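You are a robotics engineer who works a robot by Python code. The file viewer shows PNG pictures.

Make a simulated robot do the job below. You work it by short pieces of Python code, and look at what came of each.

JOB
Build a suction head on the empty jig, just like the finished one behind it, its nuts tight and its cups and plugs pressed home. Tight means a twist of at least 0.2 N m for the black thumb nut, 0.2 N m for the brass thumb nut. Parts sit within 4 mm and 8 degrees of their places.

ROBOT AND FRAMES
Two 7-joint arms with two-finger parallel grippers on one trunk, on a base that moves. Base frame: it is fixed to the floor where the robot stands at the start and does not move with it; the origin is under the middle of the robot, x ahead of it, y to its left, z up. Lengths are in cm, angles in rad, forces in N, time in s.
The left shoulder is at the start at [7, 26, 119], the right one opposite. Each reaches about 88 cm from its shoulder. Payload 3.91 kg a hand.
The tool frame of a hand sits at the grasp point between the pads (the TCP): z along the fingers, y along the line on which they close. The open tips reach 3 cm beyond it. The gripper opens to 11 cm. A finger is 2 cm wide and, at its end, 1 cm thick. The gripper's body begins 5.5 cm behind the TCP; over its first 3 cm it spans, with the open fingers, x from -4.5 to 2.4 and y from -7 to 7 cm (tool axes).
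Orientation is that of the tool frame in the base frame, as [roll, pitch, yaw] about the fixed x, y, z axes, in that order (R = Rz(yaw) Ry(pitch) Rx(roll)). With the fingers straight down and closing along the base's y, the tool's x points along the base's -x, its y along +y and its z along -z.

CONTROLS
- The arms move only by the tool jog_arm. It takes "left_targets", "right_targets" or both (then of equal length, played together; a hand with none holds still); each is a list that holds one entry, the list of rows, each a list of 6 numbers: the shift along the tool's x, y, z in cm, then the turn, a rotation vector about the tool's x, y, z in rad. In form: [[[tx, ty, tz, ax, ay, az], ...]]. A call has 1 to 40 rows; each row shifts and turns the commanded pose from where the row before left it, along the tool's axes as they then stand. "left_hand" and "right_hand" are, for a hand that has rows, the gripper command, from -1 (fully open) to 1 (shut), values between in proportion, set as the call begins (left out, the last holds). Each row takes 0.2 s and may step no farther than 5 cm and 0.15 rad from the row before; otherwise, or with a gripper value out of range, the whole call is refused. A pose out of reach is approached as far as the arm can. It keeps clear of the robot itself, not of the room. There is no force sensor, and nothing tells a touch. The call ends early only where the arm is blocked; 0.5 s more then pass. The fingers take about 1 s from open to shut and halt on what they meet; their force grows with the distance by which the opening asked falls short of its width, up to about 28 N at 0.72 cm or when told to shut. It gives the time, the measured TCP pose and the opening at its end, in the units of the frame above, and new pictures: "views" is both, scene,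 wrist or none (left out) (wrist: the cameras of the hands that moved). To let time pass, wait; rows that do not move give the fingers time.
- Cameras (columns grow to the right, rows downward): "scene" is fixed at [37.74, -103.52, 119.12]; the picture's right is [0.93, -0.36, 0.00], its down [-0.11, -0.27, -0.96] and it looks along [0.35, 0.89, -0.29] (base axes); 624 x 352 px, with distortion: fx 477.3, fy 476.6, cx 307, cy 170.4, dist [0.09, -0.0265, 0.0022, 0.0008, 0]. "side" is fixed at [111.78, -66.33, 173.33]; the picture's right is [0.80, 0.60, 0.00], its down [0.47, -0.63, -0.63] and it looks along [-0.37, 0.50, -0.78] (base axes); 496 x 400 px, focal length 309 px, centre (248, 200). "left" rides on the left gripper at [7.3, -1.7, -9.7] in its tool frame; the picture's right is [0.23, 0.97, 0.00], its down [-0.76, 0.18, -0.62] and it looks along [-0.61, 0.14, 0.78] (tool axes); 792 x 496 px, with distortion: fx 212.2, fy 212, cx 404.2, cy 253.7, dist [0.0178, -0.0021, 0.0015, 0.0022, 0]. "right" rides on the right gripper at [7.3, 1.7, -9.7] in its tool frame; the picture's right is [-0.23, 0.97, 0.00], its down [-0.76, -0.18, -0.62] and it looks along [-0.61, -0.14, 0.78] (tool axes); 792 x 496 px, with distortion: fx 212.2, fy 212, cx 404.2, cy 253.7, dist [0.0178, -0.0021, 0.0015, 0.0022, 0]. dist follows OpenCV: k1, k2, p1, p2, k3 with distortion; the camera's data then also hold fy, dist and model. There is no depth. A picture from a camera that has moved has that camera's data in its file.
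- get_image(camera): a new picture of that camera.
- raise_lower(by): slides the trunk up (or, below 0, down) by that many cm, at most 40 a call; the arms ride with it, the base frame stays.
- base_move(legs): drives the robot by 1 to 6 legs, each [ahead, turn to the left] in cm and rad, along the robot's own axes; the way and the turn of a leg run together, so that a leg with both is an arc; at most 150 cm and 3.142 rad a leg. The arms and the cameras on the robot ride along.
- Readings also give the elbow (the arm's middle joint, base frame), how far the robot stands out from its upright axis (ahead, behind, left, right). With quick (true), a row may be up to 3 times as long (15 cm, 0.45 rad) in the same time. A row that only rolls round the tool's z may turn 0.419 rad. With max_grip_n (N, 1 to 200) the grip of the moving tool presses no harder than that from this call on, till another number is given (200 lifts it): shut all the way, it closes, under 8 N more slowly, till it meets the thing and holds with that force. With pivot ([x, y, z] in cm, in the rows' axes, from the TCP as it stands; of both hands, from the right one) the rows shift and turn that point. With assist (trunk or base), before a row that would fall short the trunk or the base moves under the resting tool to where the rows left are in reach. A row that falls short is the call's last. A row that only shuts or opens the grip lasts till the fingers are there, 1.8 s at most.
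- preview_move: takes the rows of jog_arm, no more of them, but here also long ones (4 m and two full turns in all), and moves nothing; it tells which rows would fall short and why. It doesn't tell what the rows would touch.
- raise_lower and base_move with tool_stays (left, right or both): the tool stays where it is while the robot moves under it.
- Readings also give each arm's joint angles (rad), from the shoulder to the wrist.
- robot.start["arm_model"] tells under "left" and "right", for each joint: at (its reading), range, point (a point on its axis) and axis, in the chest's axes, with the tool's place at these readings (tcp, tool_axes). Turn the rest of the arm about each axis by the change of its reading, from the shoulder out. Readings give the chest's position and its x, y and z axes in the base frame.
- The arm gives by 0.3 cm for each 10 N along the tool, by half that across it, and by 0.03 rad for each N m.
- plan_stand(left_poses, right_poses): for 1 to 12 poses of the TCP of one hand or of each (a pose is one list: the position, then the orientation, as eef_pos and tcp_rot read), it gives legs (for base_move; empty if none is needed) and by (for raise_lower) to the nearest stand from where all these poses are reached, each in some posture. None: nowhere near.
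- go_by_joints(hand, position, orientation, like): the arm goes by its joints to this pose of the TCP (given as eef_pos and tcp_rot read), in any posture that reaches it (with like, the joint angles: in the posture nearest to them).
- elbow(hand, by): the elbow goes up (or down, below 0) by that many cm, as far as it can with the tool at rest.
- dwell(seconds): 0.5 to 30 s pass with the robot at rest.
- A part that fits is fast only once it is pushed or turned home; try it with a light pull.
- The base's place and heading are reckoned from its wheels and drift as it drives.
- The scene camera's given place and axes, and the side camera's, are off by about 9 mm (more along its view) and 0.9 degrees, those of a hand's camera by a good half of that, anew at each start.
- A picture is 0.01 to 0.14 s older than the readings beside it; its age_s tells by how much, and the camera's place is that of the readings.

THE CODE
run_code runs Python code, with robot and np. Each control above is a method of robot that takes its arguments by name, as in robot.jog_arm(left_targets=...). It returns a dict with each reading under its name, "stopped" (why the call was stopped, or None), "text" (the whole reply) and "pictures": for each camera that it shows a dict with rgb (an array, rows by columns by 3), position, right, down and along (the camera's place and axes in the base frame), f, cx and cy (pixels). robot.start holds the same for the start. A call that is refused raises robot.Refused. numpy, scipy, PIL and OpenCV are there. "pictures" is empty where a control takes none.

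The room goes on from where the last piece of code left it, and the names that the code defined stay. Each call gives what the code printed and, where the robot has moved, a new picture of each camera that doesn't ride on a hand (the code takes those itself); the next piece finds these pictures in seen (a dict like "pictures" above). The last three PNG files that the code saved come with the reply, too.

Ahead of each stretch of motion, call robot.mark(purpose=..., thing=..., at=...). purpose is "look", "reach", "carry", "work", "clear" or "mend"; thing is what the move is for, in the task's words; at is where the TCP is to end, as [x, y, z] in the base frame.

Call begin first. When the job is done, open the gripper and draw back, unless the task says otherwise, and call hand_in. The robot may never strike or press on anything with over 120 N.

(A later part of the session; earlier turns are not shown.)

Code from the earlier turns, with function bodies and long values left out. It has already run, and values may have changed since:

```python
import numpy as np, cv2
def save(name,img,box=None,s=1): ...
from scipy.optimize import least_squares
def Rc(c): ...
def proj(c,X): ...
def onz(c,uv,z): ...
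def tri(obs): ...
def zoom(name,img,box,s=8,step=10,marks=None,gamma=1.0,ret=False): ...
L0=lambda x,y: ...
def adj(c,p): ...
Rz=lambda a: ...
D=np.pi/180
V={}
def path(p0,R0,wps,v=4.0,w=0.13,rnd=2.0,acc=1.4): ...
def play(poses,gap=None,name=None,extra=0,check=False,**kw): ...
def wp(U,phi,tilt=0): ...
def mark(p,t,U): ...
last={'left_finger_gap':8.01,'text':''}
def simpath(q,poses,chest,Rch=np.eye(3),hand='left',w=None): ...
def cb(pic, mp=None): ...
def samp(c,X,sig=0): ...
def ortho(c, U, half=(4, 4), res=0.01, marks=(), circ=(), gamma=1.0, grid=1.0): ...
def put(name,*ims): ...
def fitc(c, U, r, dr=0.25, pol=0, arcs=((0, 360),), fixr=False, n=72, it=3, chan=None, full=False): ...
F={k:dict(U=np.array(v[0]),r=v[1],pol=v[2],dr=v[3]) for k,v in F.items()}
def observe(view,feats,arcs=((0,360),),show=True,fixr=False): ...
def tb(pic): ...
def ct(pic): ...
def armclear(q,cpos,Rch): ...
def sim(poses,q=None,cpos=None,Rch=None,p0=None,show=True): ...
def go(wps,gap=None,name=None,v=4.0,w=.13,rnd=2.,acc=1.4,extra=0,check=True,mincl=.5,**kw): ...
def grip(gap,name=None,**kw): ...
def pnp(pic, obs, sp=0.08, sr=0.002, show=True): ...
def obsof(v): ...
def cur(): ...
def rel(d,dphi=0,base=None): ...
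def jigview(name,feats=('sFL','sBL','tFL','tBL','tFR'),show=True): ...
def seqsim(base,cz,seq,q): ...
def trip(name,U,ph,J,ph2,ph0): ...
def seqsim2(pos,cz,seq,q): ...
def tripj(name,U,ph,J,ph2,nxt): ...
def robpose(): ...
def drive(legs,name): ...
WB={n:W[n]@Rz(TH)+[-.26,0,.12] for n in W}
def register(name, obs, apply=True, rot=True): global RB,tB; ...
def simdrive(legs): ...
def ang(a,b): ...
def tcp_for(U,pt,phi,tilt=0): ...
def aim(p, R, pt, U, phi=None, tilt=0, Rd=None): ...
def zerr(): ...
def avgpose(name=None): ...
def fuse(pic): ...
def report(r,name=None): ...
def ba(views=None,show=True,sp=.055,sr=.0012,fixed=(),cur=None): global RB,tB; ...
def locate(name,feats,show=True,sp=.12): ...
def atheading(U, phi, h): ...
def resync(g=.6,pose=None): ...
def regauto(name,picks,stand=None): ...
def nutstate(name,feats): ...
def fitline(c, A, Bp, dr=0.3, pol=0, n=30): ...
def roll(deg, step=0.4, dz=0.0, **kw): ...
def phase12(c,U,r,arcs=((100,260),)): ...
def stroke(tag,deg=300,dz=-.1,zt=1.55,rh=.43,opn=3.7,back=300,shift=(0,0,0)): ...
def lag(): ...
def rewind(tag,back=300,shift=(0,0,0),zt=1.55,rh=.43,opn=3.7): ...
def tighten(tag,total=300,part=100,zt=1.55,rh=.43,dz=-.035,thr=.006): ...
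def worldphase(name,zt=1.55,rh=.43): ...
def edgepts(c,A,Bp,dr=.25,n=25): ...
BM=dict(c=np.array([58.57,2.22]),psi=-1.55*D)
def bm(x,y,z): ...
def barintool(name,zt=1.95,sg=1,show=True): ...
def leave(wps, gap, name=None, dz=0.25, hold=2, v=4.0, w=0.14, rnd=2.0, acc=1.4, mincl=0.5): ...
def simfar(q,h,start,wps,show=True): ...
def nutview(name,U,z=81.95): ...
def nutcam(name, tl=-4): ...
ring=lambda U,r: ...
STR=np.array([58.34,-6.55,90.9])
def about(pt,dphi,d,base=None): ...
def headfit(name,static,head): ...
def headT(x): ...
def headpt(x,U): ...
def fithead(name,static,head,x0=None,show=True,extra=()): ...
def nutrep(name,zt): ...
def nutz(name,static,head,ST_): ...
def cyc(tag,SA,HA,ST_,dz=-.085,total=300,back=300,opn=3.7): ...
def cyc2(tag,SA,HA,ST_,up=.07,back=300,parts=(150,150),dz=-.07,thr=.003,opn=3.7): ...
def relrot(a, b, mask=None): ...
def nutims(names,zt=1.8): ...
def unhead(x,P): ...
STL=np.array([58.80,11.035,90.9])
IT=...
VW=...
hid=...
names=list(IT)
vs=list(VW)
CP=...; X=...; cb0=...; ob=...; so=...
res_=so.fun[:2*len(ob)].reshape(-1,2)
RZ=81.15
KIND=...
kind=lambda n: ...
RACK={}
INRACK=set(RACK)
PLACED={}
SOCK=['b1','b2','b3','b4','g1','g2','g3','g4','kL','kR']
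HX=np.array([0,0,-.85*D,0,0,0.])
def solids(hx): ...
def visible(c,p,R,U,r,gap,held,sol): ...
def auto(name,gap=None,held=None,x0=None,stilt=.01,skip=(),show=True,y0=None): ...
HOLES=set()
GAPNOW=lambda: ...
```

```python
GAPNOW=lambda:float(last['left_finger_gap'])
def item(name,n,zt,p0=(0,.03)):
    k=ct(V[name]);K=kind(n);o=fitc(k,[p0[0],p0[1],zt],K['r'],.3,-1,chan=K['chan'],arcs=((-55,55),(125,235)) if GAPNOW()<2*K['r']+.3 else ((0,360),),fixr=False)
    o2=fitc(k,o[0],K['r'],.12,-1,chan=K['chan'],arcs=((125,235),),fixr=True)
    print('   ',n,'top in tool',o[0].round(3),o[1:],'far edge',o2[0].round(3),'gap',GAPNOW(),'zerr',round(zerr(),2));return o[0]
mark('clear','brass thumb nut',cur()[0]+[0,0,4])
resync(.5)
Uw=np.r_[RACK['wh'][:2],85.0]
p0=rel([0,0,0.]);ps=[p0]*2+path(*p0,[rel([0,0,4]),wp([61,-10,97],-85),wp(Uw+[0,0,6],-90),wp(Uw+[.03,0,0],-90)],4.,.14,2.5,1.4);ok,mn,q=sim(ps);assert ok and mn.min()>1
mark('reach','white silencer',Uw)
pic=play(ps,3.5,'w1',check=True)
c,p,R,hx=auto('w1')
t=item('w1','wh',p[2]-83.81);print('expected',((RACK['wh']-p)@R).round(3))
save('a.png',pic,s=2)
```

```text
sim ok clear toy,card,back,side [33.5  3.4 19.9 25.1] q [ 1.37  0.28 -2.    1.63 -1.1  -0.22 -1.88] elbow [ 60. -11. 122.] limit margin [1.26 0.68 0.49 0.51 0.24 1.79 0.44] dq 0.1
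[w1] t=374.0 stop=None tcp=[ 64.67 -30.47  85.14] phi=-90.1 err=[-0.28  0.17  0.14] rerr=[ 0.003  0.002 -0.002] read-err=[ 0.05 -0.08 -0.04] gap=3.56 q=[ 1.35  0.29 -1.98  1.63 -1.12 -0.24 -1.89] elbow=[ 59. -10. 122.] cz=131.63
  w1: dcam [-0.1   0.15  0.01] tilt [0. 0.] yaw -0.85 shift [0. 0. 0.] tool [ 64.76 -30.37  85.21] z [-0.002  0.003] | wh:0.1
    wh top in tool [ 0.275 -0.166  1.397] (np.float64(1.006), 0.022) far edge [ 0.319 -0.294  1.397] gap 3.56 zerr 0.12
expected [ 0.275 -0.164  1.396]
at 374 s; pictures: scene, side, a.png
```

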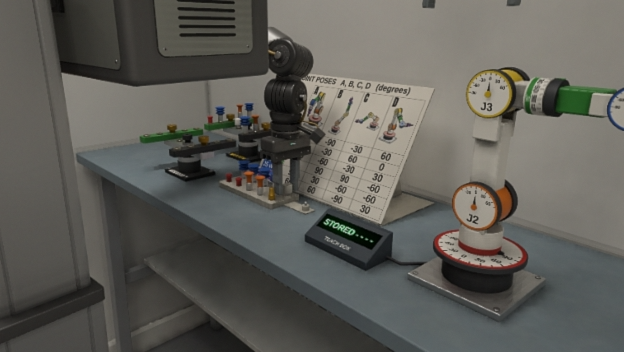

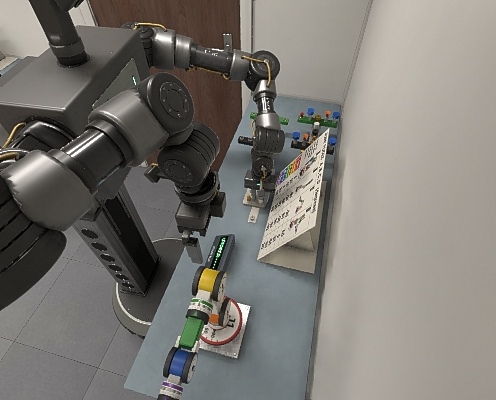

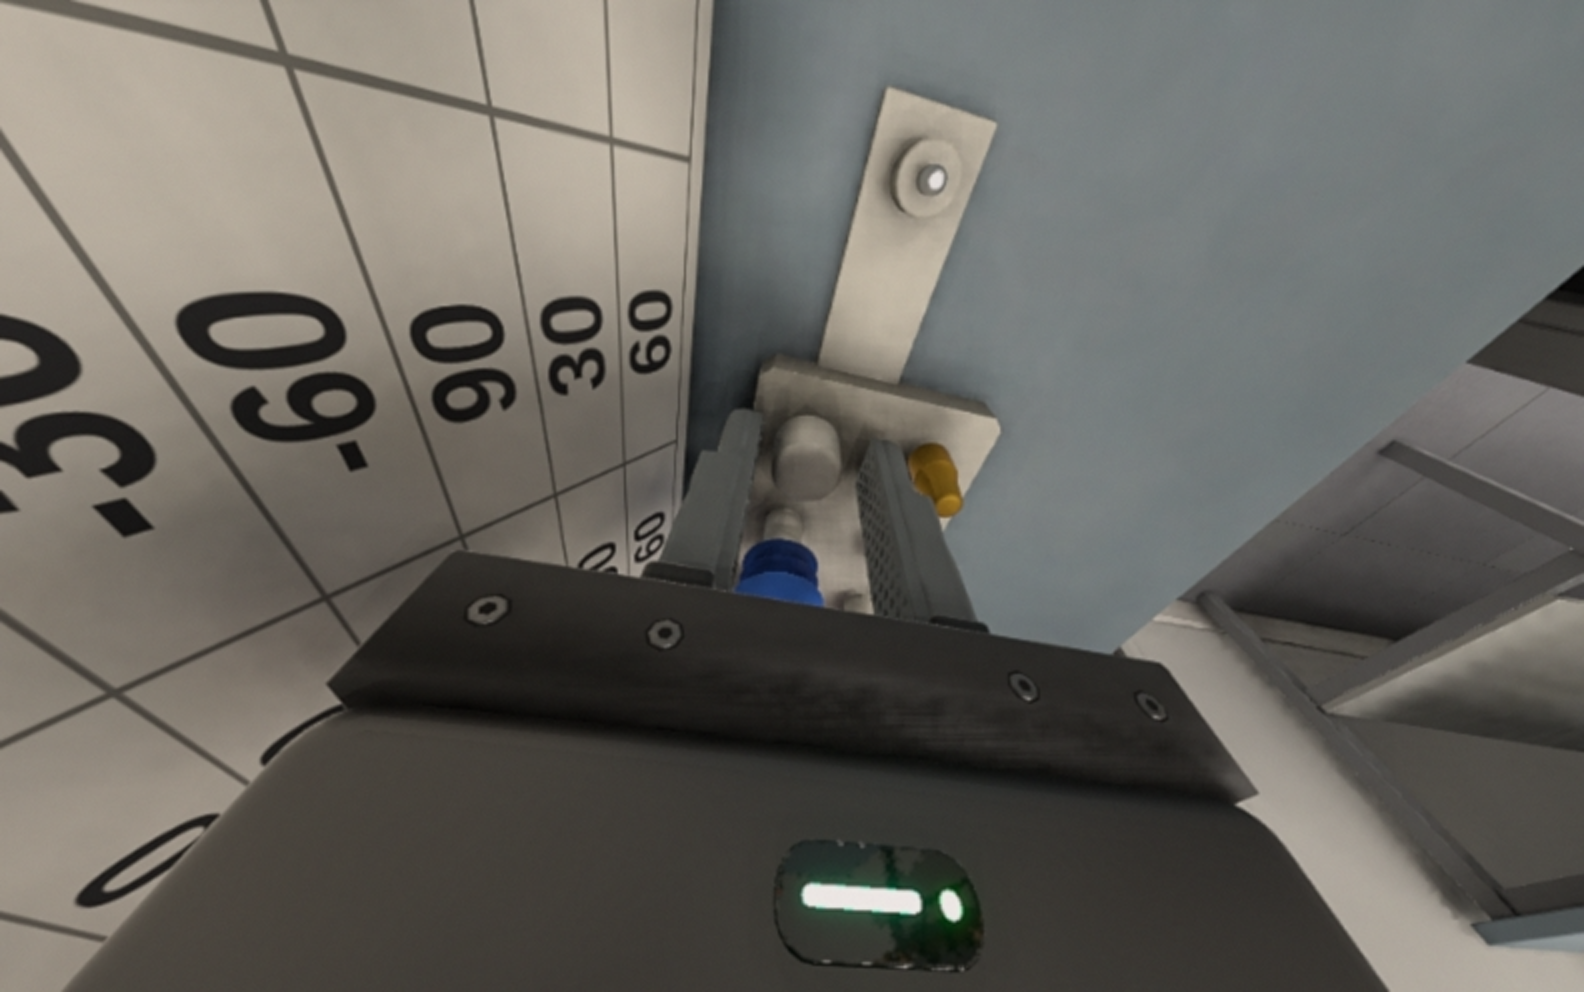

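```python
def enh(im,lo=2,hi=98):
    a,b=np.percentile(im,[lo,hi]);return np.clip((im.astype(float)-a)/(b-a)*255,0,255).astype(np.uint8)
k=ct(V['w1'])
im=ortho(k,[0.2,-.1,1.35],half=(2.6,2.),res=.008);im2=ortho(k,[0.2,-.1,1.35],half=(2.6,2.),res=.008,circ=[([.275,-.166,1.35],1.065),([.275,-.166,3.35],1.065)])
put('a.png',enh(im),im2)
for arcs in [((100,260),),((0,360),)]:
    for pol in (0,1,-1): print(arcs,pol,fitc(k,[.25,-.15,1.35],1.065,.2,pol,arcs=arcs))
c=cb(V['w1']);print(fitc(c,RACK['brf'],.4,.3,-1,chan=(1,.5,-.6)),RACK['brf'])
print(onz(c,L0(936,179),81.95),WB['greynut'])
```

```text
((100, 260),) 0 (array([ 0.15 , -0.183,  1.35 ]), np.float64(1.081), 0.006)
((100, 260),) 1 (array([ 0.145, -0.184,  1.35 ]), np.float64(1.079), 0.004)
((100, 260),) -1 (array([ 0.051, -0.212,  1.35 ]), np.float64(0.9), 0.014)
((0, 360),) 0 (array([ 0.173, -0.179,  1.35 ]), np.float64(1.093), 0.015)
((0, 360),) 1 (array([ 0.025, -0.209,  1.35 ]), np.float64(1.007), 0.019)
((0, 360),) -1 (array([ 0.307, -0.17 ,  1.35 ]), np.float64(0.996), 0.016)
(array([ 60.209, -30.686,  83.96 ]), np.float64(0.381), 0.009) [ 60.32  -30.643  83.96 ]
[ 63.546 -38.306  81.95 ] [ 63.667 -38.409  81.893]
at 374 s; pictures: a.png
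```

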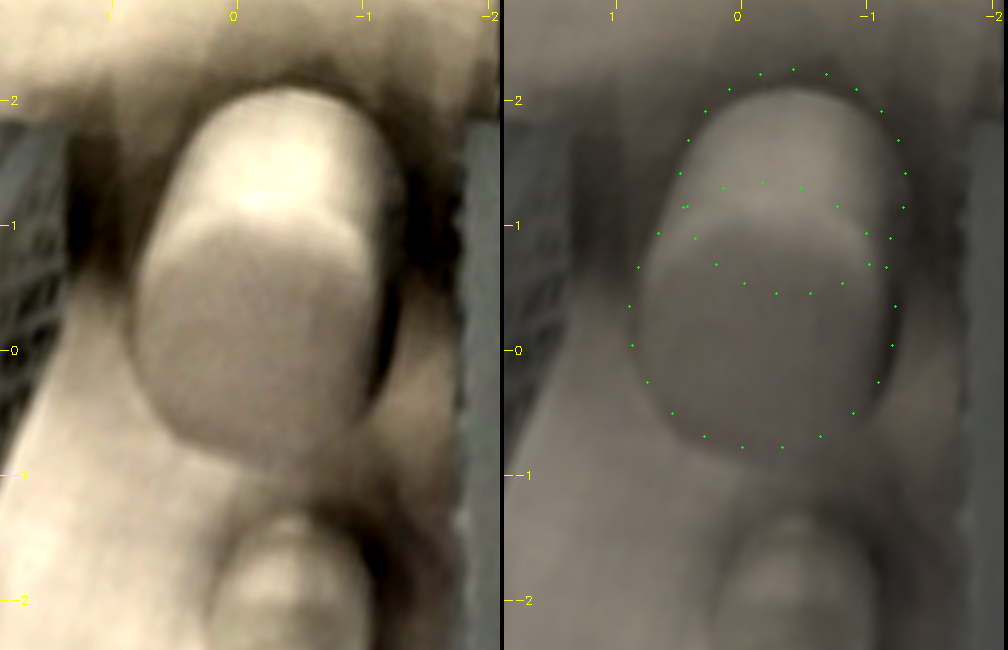

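```python
play([rel([.17,-.1,-.05])],gap=0,name='w2',extra=1)
k=ct(V['w2']);print(fitc(k,[.03,.03,1.3],1.065,.2,0,arcs=((125,235),),fixr=True),zerr())
KL=headpt(HX,F['kL']['U']);print(KL)
mark('carry','white silencer',KL+[0,0,3.9])
INRACK.discard('wh')
pic=go([rel([0,0,4]),wp([64.3,-28.5,93],-89),wp([60.5,-11,98],-84),wp([KL[0],5.8,97.4],-80),wp([KL[0],KL[1]-.05,94.8],-80)],name='w3',rnd=2.)
c,p,R,hx=auto('w3',held=('wh',(0,.03,1.3)))
save('a.png',pic,s=2)
zoom('b.png',robot.get_image(camera='scene')['pictures']['scene'],(135,100,235,180),s=10)
```

```text
[w2] t=374.5 stop=None tcp=[ 65.14 -30.55  85.05] phi=-90.1 err=[0.02 0.19 0.1 ] rerr=[ 0.003  0.    -0.002] read-err=[-0.3   0.    0.16] gap=2.03 q=[ 1.35  0.28 -1.98  1.62 -1.12 -0.23 -1.9 ] elbow=[ 59. -10. 122.] cz=131.64
(array([0.186, 0.025, 1.3  ]), 1.065, 0.008) 0.17987183180176203
[58.753  6.837 88.5  ]
sim ok clear toy,card,back,side [33.4  3.7 19.8 25.7] q [ 1.61  1.17 -2.02  1.71 -1.16 -0.04 -2.52] elbow [ 39.  14. 131.] limit margin [1.31 0.68 0.54 0.48 0.21 1.79 0.48] dq 0.1
[w3] t=377.9 stop=None tcp=[58.67  6.86 94.99] phi=-80.2 err=[-0.09  0.07  0.19] rerr=[ 0.006  0.001 -0.003] read-err=[ 0.06  0.2  -0.14] gap=2.03 q=[ 1.7   1.17 -2.1   1.74 -1.16 -0.02 -2.5 ] elbow=[ 38.  14. 131.] cz=130.36
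  w3: dcam [-0.13  0.   -0.03] tilt [0.002 0.001] yaw -1.01 shift [-0.02  0.   -0.01] tool [58.79  6.98 94.94] z [-0.002  0.006] | sBL:0.1 sBR:0.3 tFL:0.4 b1:0.0 g3:0.2 g4:0.1 kR:0.0 nB:1.0
at 378 s; pictures: scene, side, a.png, b.png
```

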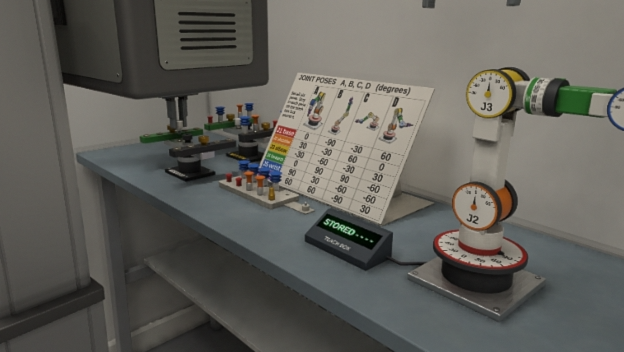

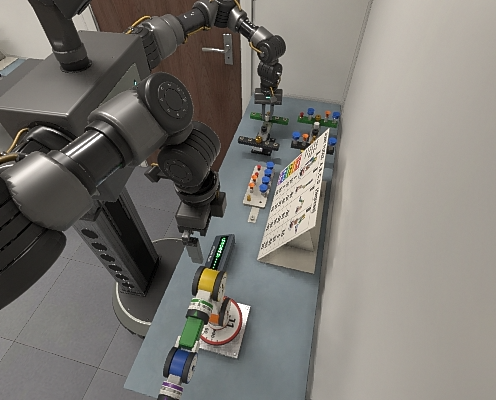

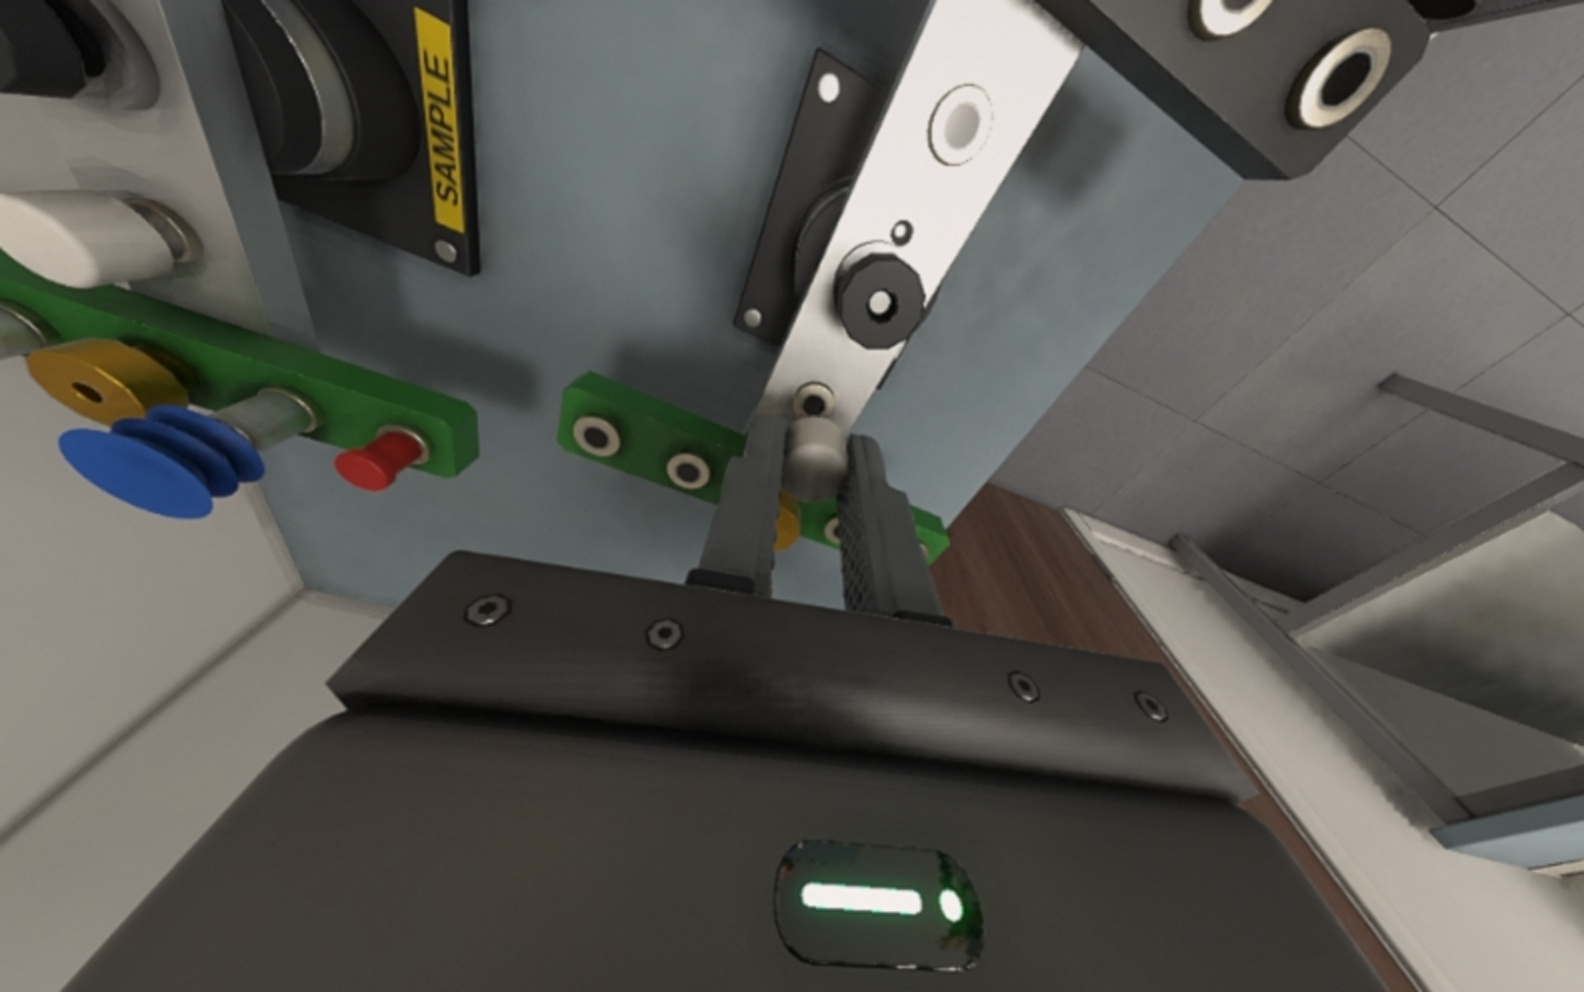

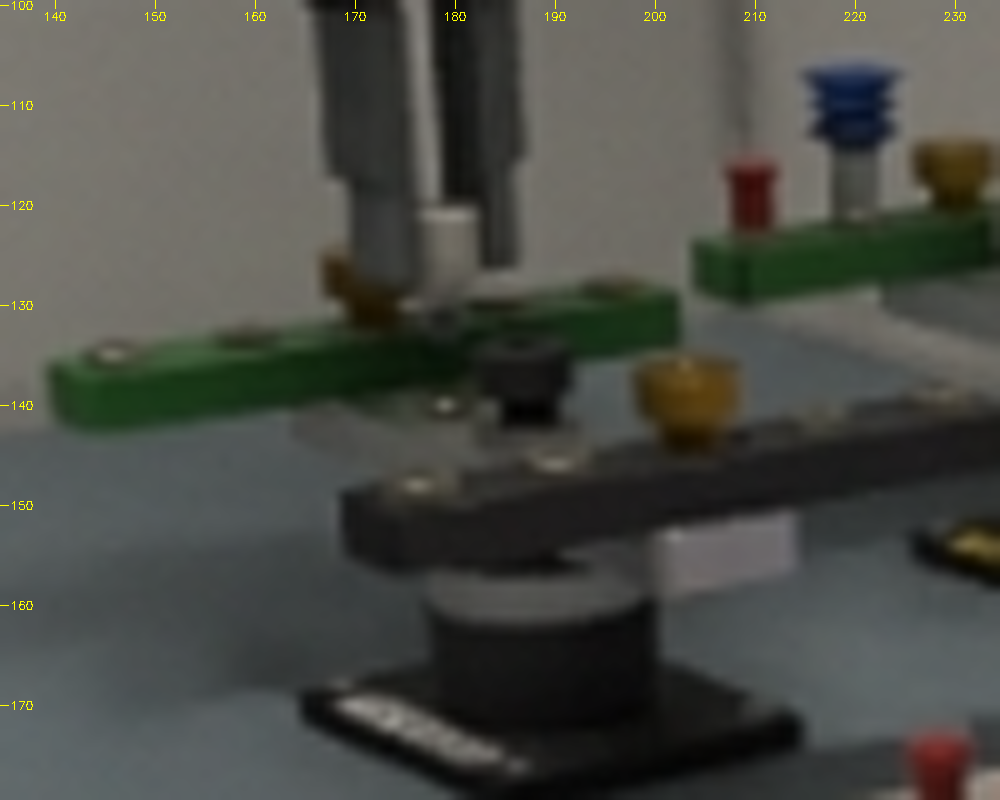

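```python
k=ct(V['w3'])
o1=fitc(k,[.15,.03,1.31],1.065,.2,0,arcs=((125,235),),fixr=True);o2=fitc(k,[.15,.03,3.2],1.065,.2,0,arcs=((-60,60),),fixr=True);print(o1,o2)
ok_=fitc(c,headpt(hx,F['kL']['U']),.43,.2,1);print('socket',ok_,headpt(hx,F['kL']['U']),'in tool',((ok_[0]-p)@R).round(3))
put('a.png',enh(ortho(k,[.6,0,1.31],half=(3.4,2.),res=.008)),ortho(k,[.6,0,1.31],half=(3.4,2.),res=.008,circ=[([.17,.03,1.31],1.065),([.17,.03,3.2],1.065)]))
```

```text
(array([0.145, 0.067, 1.31 ]), 1.065, 0.01) (array([0.17 , 0.039, 3.2  ]), 1.065, 0.008)
socket (array([58.723,  6.866, 88.511]), np.float64(0.452), 0.009) [58.757  6.828 88.511] in tool [0.146 0.078 6.431]
at 378 s; pictures: a.png
```

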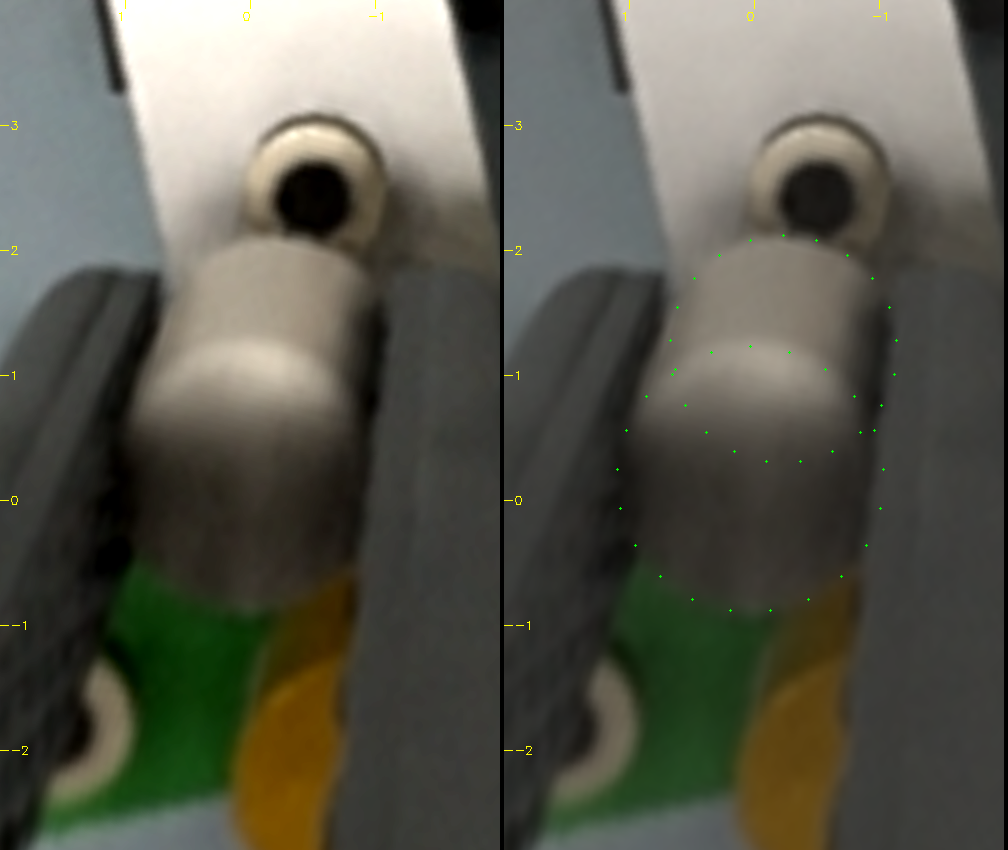

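```python
SH=np.array([.19,.035,3.97]);tip=SH+[0,0,.95]
e=p+R@tip-ok_[0];print(e);z0=zerr()
F['kL']['U']=unhead(hx,ok_[0])
pic=play([rel([-e[0]*.7,-e[1]*.7,-z]) for z in (.4,1.,1.5,1.85,2.0)],name='w4')
def seat(name,n,s,SH,**kw):
    c,p,R,hx=auto(name,held=(n,(SH[0],SH[1],SH[2]-(kind(n)['top']-RZ))),stilt=.04,**kw)
    Rh,_=headT(hx);d=(p+R@SH-headpt(hx,F[s]['U']))@Rh
    print('   shoulder over socket',d.round(2),'zerr',round(zerr(),2),'cmd z',cur()[0][2].round(2),'pnp-cmd',(p-cur()[0]).round(2));return c,p,R,hx,d
print('before',(p-cur()[0]*0)[2],z0)
c,p,R,hx,d=seat('w4','wh','kL',SH)
k=ct(pic);print(fitc(k,[.17,.03,3.2],1.065,.2,0,arcs=((-60,60),),fixr=True))
```

```text
[ 0.054 -0.045  1.511]
[w4] t=379.3 stop=None tcp=[58.67  6.87 92.85] phi=-80.1 err=[-0.04  0.06  0.05] rerr=[ 0.005  0.001 -0.002] read-err=[-0.02  0.08  0.15] gap=2.03 q=[ 1.65  1.16 -2.11  1.71 -1.11 -0.04 -2.51] elbow=[ 39.  14. 130.] cz=130.36
before 94.94297925712945 0.11884097245498992
  w4: dcam [-0.15  0.    0.04] tilt [0.    0.001] yaw -0.96 shift [-0.01 -0.01 -0.01] tool [58.76  6.99 92.89] z [-0.002  0.005] | sBL:0.1 sBR:0.2 tFL:0.5 b1:0.1 g3:0.2 g4:0.1 kR:0.1 nB:1.2
   shoulder over socket [ 0.03 -0.05  0.43] zerr 0.12 cmd z 92.8 pnp-cmd [0.05 0.17 0.09]
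(array([0.164, 0.035, 3.2  ]), 1.065, 0.008)
at 379 s; pictures: scene, side
```

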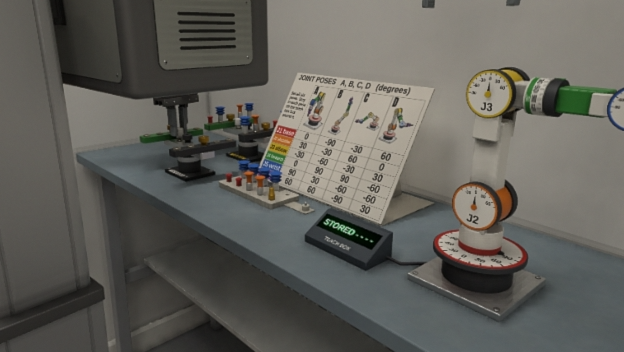

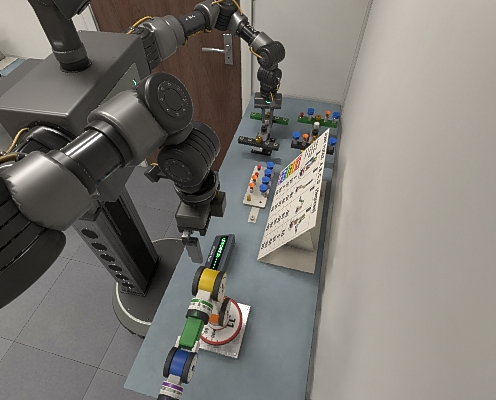

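```python
mark('work','white silencer',cur()[0]+[0,0,-.5])
for i,dz in enumerate((.5,.35)):
    pic=play([rel([0,0,-dz/2]),rel([0,0,-dz])],name=f'w5_{i}')
    c,p,R,hx,d=seat(f'w5_{i}','wh','kL',SH)
    k=ct(pic);print(fitc(k,[.17,.03,3.2],1.065,.2,0,arcs=((-60,60),),fixr=True),fitc(k,[.15,.03,1.31],1.065,.2,0,arcs=((125,235),),fixr=True))
zoom('b.png',robot.get_image(camera='scene')['pictures']['scene'],(150,100,250,180),s=10)
```

```text
[w5_0] t=380.0 stop=None tcp=[58.71  6.93 92.24] phi=-80.1 err=[-0.01  0.12 -0.06] rerr=[ 0.004  0.002 -0.002] read-err=[-0.04 -0.09  0.16] gap=2.03 q=[ 1.64  1.16 -2.11  1.7  -1.1  -0.04 -2.52] elbow=[ 39.  14. 130.] cz=130.36
  w5_0: dcam [-0.18  0.11 -0.02] tilt [0.004 0.006] yaw -0.89 shift [-0.02  0.01 -0.01] tool [58.79  7.02 92.41] z [-0.003  0.004] | sBL:0.0 sBR:0.2 tFL:0.4 g3:0.1 g4:0.1 kR:0.1 nB:0.8
   shoulder over socket [ 0.05 -0.02 -0.08] zerr 0.02 cmd z 92.3 pnp-cmd [0.07 0.2  0.11]
(array([ 0.422, -0.136,  3.2  ]), 1.065, 0.013) (array([0.158, 0.023, 1.31 ]), 1.065, 0.006)
[w5_1] t=380.8 stop=None tcp=[58.6   6.99 92.25] phi=-80.0 err=[-0.11  0.17  0.3 ] rerr=[ 0.006 -0.002 -0.001] read-err=[-0.08  0.14  0.04] gap=2.03 q=[ 1.63  1.16 -2.11  1.7  -1.09 -0.04 -2.52] elbow=[ 39.  14. 130.] cz=130.33
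  w5_1: dcam [-0.16 -0.04 -0.12] tilt [0.003 0.006] yaw -0.91 shift [-0.03  0.01 -0.01] tool [58.74  7.02 92.34] z [0.001 0.005] | sBL:0.1 sBR:0.1 tFL:0.5 g3:0.1 g4:0.1 kR:0.1 nB:0.8
   shoulder over socket [ 0.02 -0.03 -0.15] zerr 0.32 cmd z 91.95 pnp-cmd [0.02 0.2  0.39]
(array([0.143, 0.085, 3.2  ]), 1.065, 0.006) (array([0.15 , 0.015, 1.31 ]), 1.065, 0.008)
at 381 s; pictures: scene, side, b.png
```

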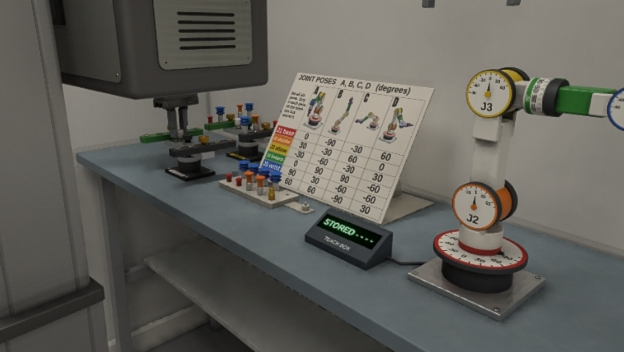

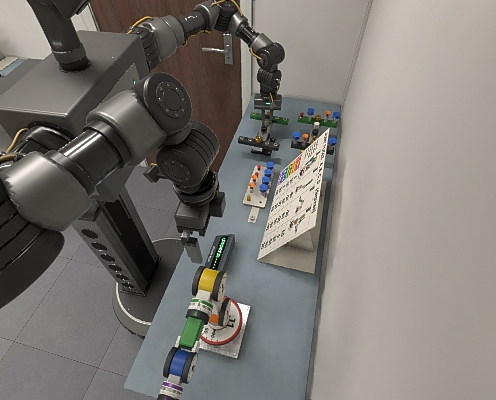

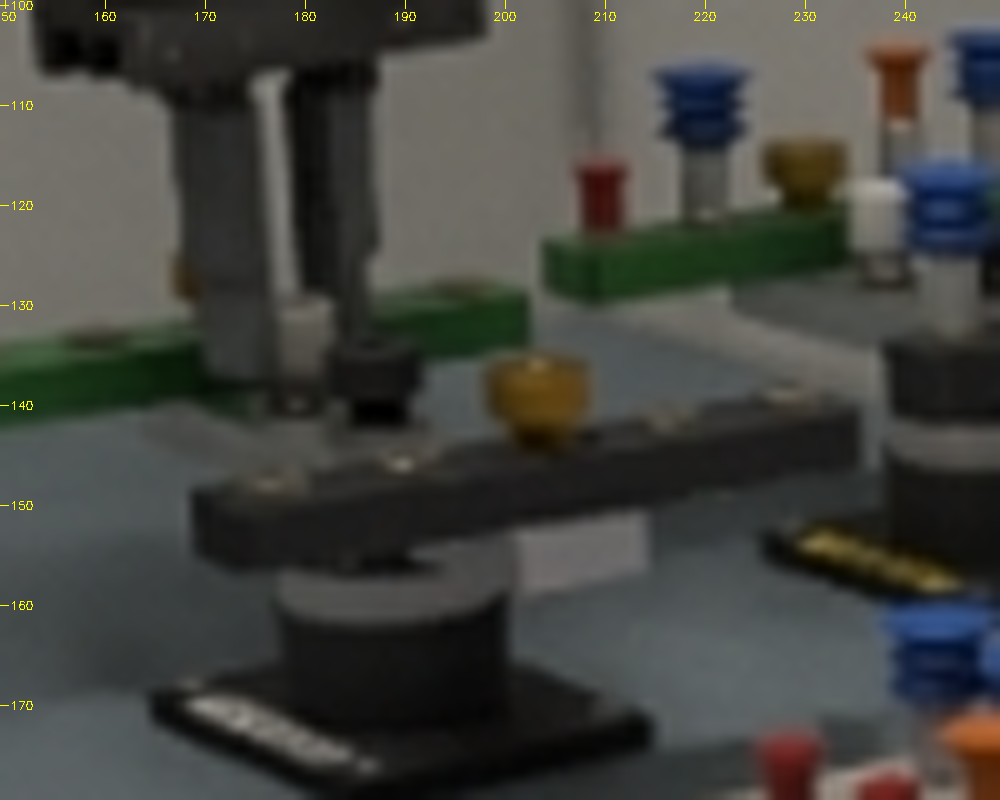

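```python
SI={'wh':([80.1,9.85,91.1],'wh'),'brf':([80.1,.7,91.25],'brf'),'g1red':([72.9,14.05,92.1],'red'),'g2bl':([76.5,14.05,94.4],'bl'),'b1bl':([72.9,-3.55,94.4],'bl'),'b2or':([76.5,-3.55,94.4],'or'),'b3red':([83.65,-3.55,92.1],'red'),'b4bl':([87.25,-3.55,94.4],'bl')}
SV={'m1':(4,),'m7':(2.5,),'m8':(2.5,),'m9':(2.5,),'n1l':(3.7,),'t1d':(2.5,),'t7':(2.4,),'m11':(2.5,),'w3':(2,),'w4':(2,),'u1b':(3.7,),'n1h':(2.4,),'g7':(3,),'u5_170':(2.4,),'u5_213':(2.4,)}
INRACK.add('wh')
CS={}
for v_,(g,) in SV.items():
    try: CS[v_]=auto(v_,g,show=False,skip=['nL','nR','nB','wh'],stilt=.04)[0]
    except Exception as ex: print(v_,ex)
INRACK.discard('wh')
for n,(U,kd) in SI.items():
    K=KIND[kd];X=np.array(U,float);use=[]
    for it in range(3):
        ob=[];use=[]
        for v_,c in CS.items():
            P=ring(X,K['r']+.1);uv=proj(c,P);Y=(P-c['position'])@Rc(c)
            if Y[:,2].min()<3 or np.hypot(Y[:,0],Y[:,1]).max()/Y[:,2].min()>2.15 or uv[:,0].min()<3 or uv[:,0].max()>788 or uv[:,1].min()<3 or (uv[:,1]>np.interp(uv[:,0],[0,164,228,581,628,792],[495,340,272,328,395,495])).any(): continue
            o=fitc(c,X,K['r'],(.35,.2,.15)[it],-1,chan=K['chan'])
            if abs(o[1]-K['r'])<.1 and o[2]<.03: ob.append((c,proj(c,o[0])));use.append(v_)
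        if len(ob)>=2: X,e=tri(ob)
    if len(ob)>=2: print(n,X.round(2),[(a,float(np.hypot(*b).round(1))) for a,b in zip(use,e)])
    else: print(n,'few',use)
```

```text
wh few ['m8']
brf [80.1   0.67 91.26] [('m1', 0.2), ('m7', 0.4), ('u1b', 0.1)]
g1red [72.86 14.04 92.03] [('m1', 0.6), ('m7', 0.0), ('m8', 0.3), ('m9', 0.7), ('m11', 1.4), ('w3', 0.6), ('w4', 0.5), ('u5_170', 0.3)]
g2bl few ['w3']
b1bl [72.88 -3.52 94.39] [('m1', 0.6), ('m7', 0.2), ('g7', 1.1), ('u5_170', 0.2)]
b2or [76.5  -3.51 94.37] [('m1', 0.8), ('m7', 0.2), ('m8', 0.5), ('m9', 0.3), ('n1l', 0.4), ('u5_170', 0.2)]
b3red [83.75 -3.53 92.01] [('m8', 0.2), ('m9', 0.4), ('n1l', 1.2), ('t1d', 0.7), ('t7', 0.7)]
b4bl few []
at 381 s; pictures: none, as the robot has not moved
```

```python
RZ=81.2
SH=np.array([.17,.03,1.31+83.81-RZ])
pic=play([rel([0,0,.3]),rel([0,0,.56])],name='w6')
c,p,R,hx,d=seat('w6','wh','kL',SH)
k=ct(pic);print(fitc(k,[.15,.03,1.31],1.065,.2,0,arcs=((125,235),),fixr=True))
zoom('b.png',robot.get_image(camera='scene')['pictures']['scene'],(150,100,250,180),s=10)
```

```text
[w6] t=381.5 stop=None tcp=[58.61  6.98 92.27] phi=-80.1 err=[-0.1   0.16 -0.24] rerr=[ 0.005 -0.001 -0.002] read-err=[-0.08  0.15  0.04] gap=2.03 q=[ 1.64  1.16 -2.11  1.71 -1.09 -0.04 -2.52] elbow=[ 39.  14. 130.] cz=130.54
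  w6: dcam [-0.16 -0.04 -0.12] tilt [0.005 0.007] yaw -0.89 shift [-0.02  0.01 -0.01] tool [58.75  7.01 92.36] z [-0.     0.004] | sBL:0.1 sBR:0.1 tFL:0.5 g3:0.1 g4:0.1 kR:0.1 nB:0.7
   shoulder over socket [ 0.02 -0.01 -0.1 ] zerr -0.22 cmd z 92.51 pnp-cmd [ 0.03  0.19 -0.15]
(array([0.151, 0.015, 1.31 ]), 1.065, 0.006)
at 382 s; pictures: scene, side, b.png
```

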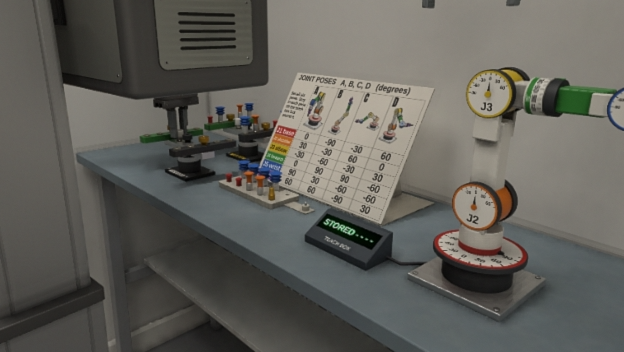

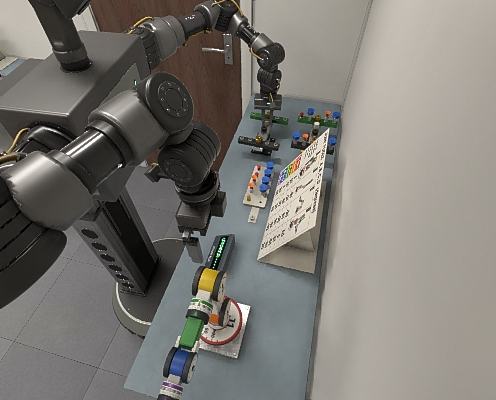

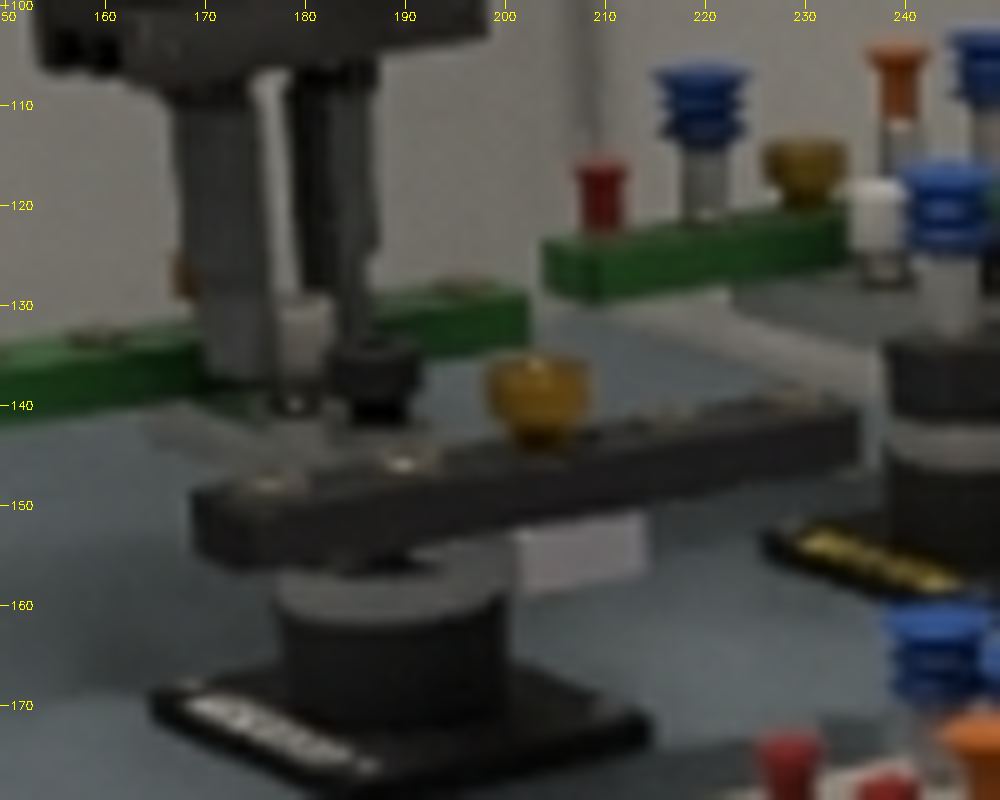

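```python
PLACED['kL']=('wh',91.1)
OFF=np.array([.15,-.2,-.12])   # command minus true pose, as found at the rack
def flow(wps,gap,name,dz=0.,hold=1,rnd=2.5,mincl=1.):
    p0=rel([0,0,dz]);ps=[p0]*(1+hold)+path(*p0,wps,4.,.14,rnd,1.4);ok,mn,q=sim(ps);assert ok and mn.min()>mincl
    return play(ps,gap,name,check=True)
mark('clear','white silencer',cur()[0]+[0,0,4])
Ub=np.r_[RACK['brf'][:2],84.5]
mark('reach','brass fitting',Ub)
pic=flow([rel([0,0,4.3]),wp([59.5,-10,97],-85),wp(Ub+OFF+[0,0,6.5],-90),wp(Ub+OFF,-90)],3.1,'f1')
c,p,R,hx=auto('f1')
k=ct(pic);zt=p[2]-83.96;print(fitc(k,[0,0,zt],.4,.3,-1,chan=(1,.5,-.6)))
save('a.png',pic,s=2);put('b.png',ortho(k,[.5,0,zt],half=(3,2.),res=.008))
```

```text
sim ok clear toy,card,back,side [33.3  7.4 23.8 25.5] q [ 1.37  0.29 -2.03  1.8  -1.1  -0.3  -1.74] elbow [ 59. -10. 122.] limit margin [1.24 0.69 0.46 0.43 0.25 1.7  0.49] dq 0.11
[f1] t=385.6 stop=None tcp=[ 60.29 -30.77  84.44] phi=-90.1 err=[-0.18  0.07  0.06] rerr=[ 0.007 -0.    -0.001] read-err=[-0.15  0.09  0.02] gap=3.14 q=[ 1.37  0.3  -2.03  1.81 -1.11 -0.31 -1.74] elbow=[ 59. -10. 121.] cz=130.7
Traceback (most recent call last):
  File "code155", line 65, in auto
    so=least_squares(lambda y:np.r_[(pr(y)/sg).ravel(),y[:3]/.13,y[3:6]/.0015,y[6:8]/stilt,(y[8]-x0[2])/.015,y[9:11]/.04,y[11]/.02],y+1e-4,loss='soft_l1');y=so.x
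  File "code155", line 65, in <lambda>
    so=least_squares(lambda y:np.r_[(pr(y)/sg).ravel(),y[:3]/.13,y[3:6]/.0015,y[6:8]/stilt,(y[8]-x0[2])/.015,y[9:11]/.04,y[11]/.02],y+1e-4,loss='soft_l1');y=so.x
                                     ~~^^^
  File "code155", line 64, in <lambda>
    pr=lambda y:proj(adj(c,y[:6]),np.where(ish[:,None],headpt(y[6:],Us),Us))-uv
                                                       ~~~~~~^^^^^^^^^^
  File "code115", line 7, in headpt
    def headpt(x,U): R,t=headT(x);return HC+t+(np.array(U,float)-HC)@R.T
                                               ~~~~~~~~~~~~~~~~~^~~
ValueError: operands could not be broadcast together with shapes (0,) (3,)
at 386 s; pictures: scene, side
```

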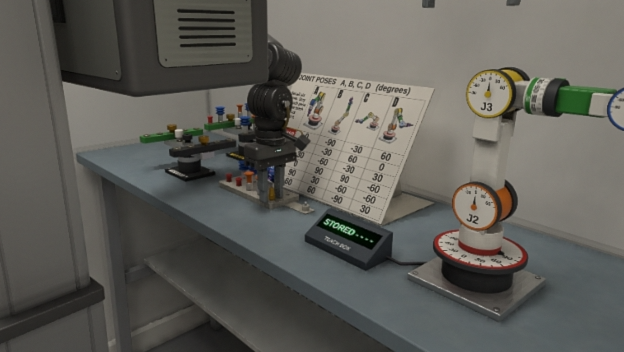

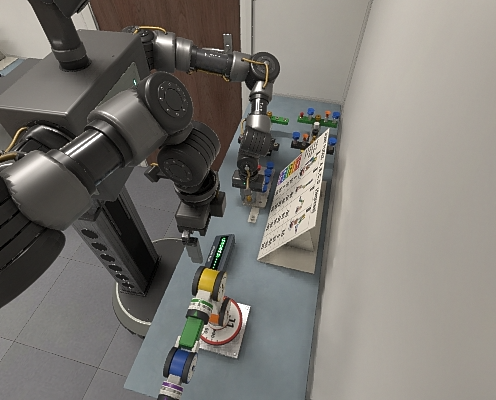

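```python
pic=V['f1'];k=ct(pic);zt=84.46-83.96;print(fitc(k,[0,0,zt],.4,.3,-1,chan=(1,.5,-.6)))
save('a.png',pic,s=2);put('b.png',ortho(k,[.8,0,zt],half=(3,2.),res=.008))
```

```text
(array([ 0.091, -0.145,  0.5  ]), np.float64(0.521), 0.025)
at 386 s; pictures: a.png, b.png
```

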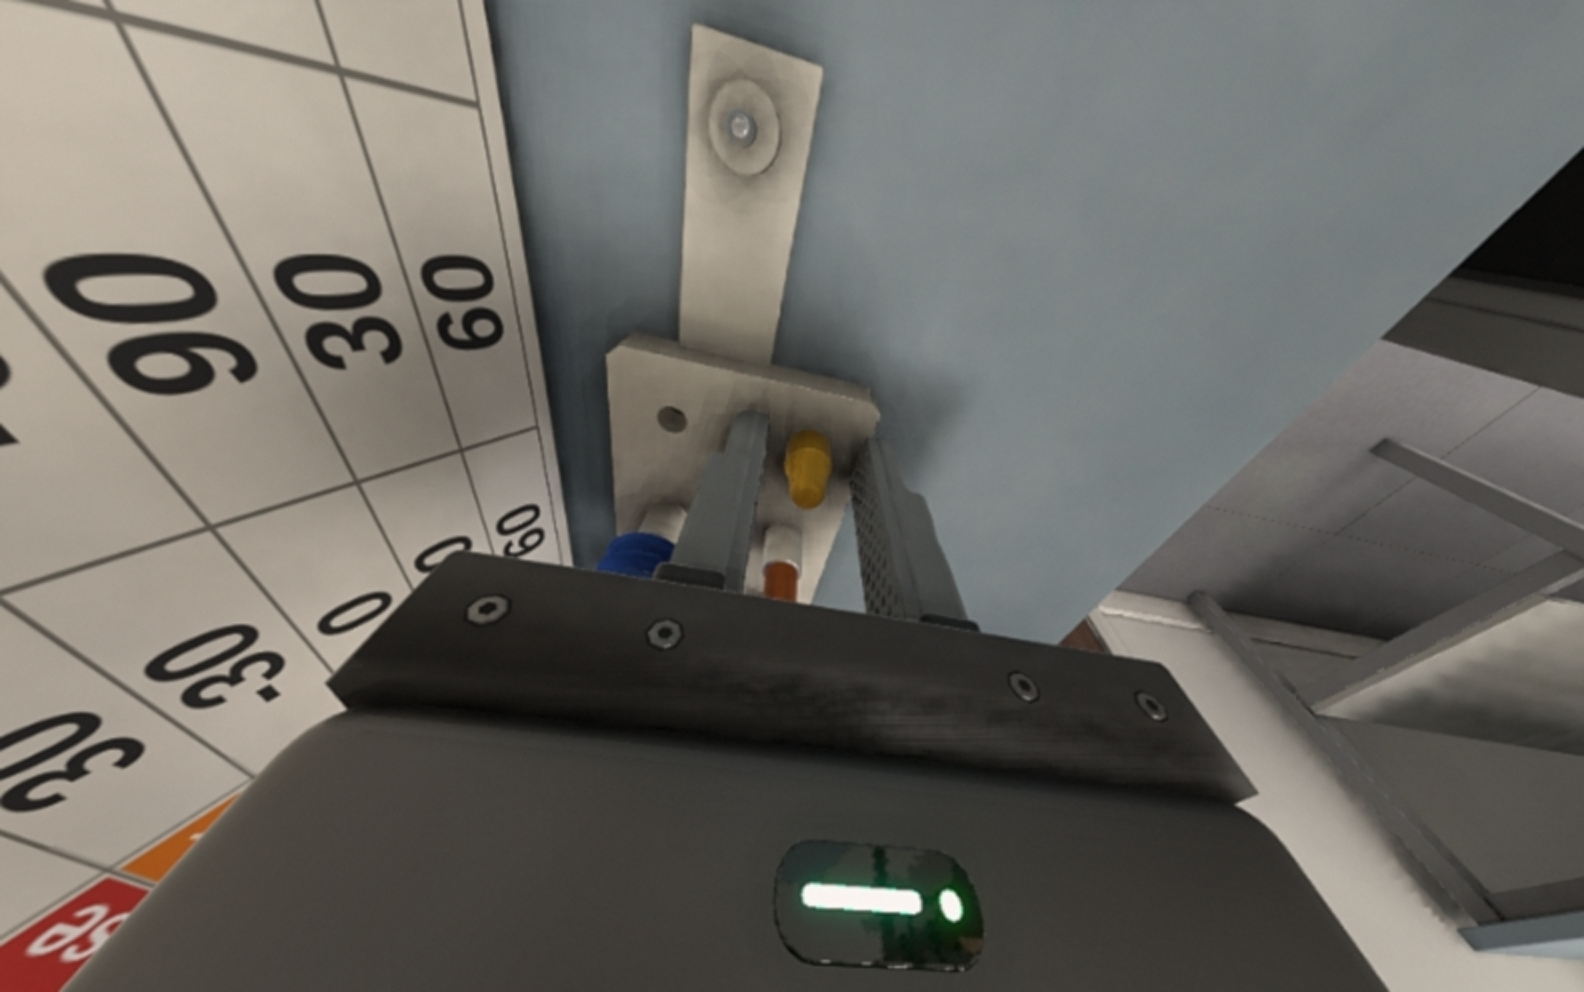

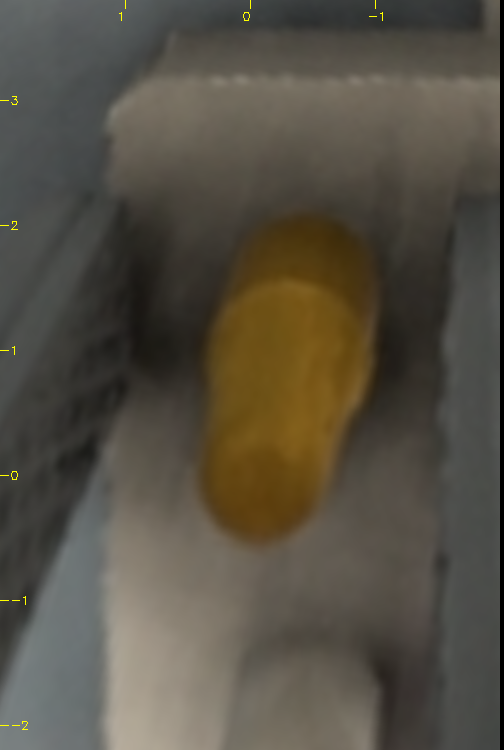

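```python
KIND['brf']['r2']=.47
def axis(name,n,zt,p0=(0,.03),show=True,rb=None):
    k=ct(V[name]);K=kind(n);h=K['top']-RZ;rt=K.get('r2',K['r']);rb=K['prof'][-1][0] if rb is None else rb
    ch=K['chan'];pol=-1
    a=fitc(k,[p0[0],p0[1],zt],rt,.3,pol,chan=ch,arcs=((115,245),),fixr=True)
    pb=(-1,ch) if n[:2] in('br','re') else (0,None)
    b=fitc(k,[a[0][0],a[0][1],zt+h],rb,.25,pb[0],chan=pb[1],arcs=((-65,65),),fixr=True)
    if show: print('   ',n,'top',a[0].round(3),a[2],'shoulder',b[0].round(3),b[2],'gap',GAPNOW())
    return a[0],b[0]
def axisim(name,n,a,b):
    k=ct(V[name]);K=kind(n);z=(a[2]+b[2])/2
    return ortho(k,[.4,0,z],half=(3.6,2.1),res=.01,gamma=.7,circ=[(a,K.get('r2',K['r'])),(b,K['prof'][-1][0])])
a,b=axis('f1','brf',.5);im1=axisim('f1','brf',a,b)
c=cb(V['f1']);print('hole',fitc(c,[64.92,-30.64,81.2],.45,.25,1))
p,R=tb(V['f1']);d=R@np.r_[(a[:2]+b[:2])/2-[0,.03],0];print(d)
play([rel([d[0]*.8,d[1]*.5,0])],gap=0,name='f2',extra=1)
a,b=axis('f2','brf',.5);im2=axisim('f2','brf',a,b)
assert 1.1<GAPNOW()<1.6
KR=headpt(HX,F['kR']['U']);INRACK.discard('brf')
mark('carry','brass fitting',KR+[0,0,3.3])
OFFH=np.array([-.05,-.17,-.1])
Uh=tcp_for(KR+[0,0,1.8],b,-88)+OFFH
pic=go([rel([0,0,4]),wp([60.2,-29,92],-89),wp([59,-11,97.5],-88),wp(Uh+[0,-1.,3.3],-88),wp(Uh,-88)],name='f3',rnd=2.)
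c,p,R,hx=auto('f3',held=('brf',a))
a,b=axis('f3','brf',.5);put('b.png',im1,im2,axisim('f3','brf',a,b))
save('a.png',pic,s=2)
```

```text
brf top [ 0.041 -0.109  0.5  ] 0.015 shoulder [-0.096 -0.072  3.26 ] 0.011 gap 3.14
hole (array([ 64.953, -30.655,  81.2  ]), np.float64(0.479), 0.004)
[0.121 0.028 0.   ]
[f2] t=386.2 stop=None tcp=[ 60.36 -30.77  84.43] phi=-90.1 err=[-0.21  0.06  0.05] rerr=[ 0.006 -0.001 -0.001] read-err=[-0.04  0.13  0.12] gap=1.37 q=[ 1.37  0.3  -2.03  1.8  -1.11 -0.3  -1.74] elbow=[ 59. -10. 122.] cz=130.69
    brf top [-0.104  0.076  0.5  ] 0.005 shoulder [0.045 0.102 3.26 ] 0.013 gap 1.37
sim ok clear toy,card,back,side [33.3  7.5 23.7 27.8] q [ 1.62  1.04 -2.07  1.94 -1.13 -0.13 -2.33] elbow [ 43.  12. 130.] limit margin [1.28 0.7  0.49 0.4  0.25 1.71 0.67] dq 0.11
[f3] t=389.1 stop=None tcp=[58.2  -2.23 93.45] phi=-88.3 err=[-0.21  0.25 -0.01] rerr=[ 0.    -0.002 -0.006] read-err=[-0.08 -0.05  0.05] gap=1.37 q=[ 1.62  1.06 -2.05  1.94 -1.15 -0.13 -2.34] elbow=[ 43.  12. 130.] cz=130.32
  f3: dcam [-0.14  0.01  0.01] tilt [ 0.001 -0.005] yaw -0.97 shift [-0.  0.  0.] tool [58.3  -2.2  93.47] z [ 0.002 -0.   ] | tFL:0.1 b1:0.2 b2:0.2 b3:0.1 b4:0.0 nR:0.7
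    brf top [-0.075  0.168  0.5  ] 0.016 shoulder [ 0.159 -0.055  3.26 ] 0.029 gap 1.37
at 389 s; pictures: scene, side, b.png, a.png
```

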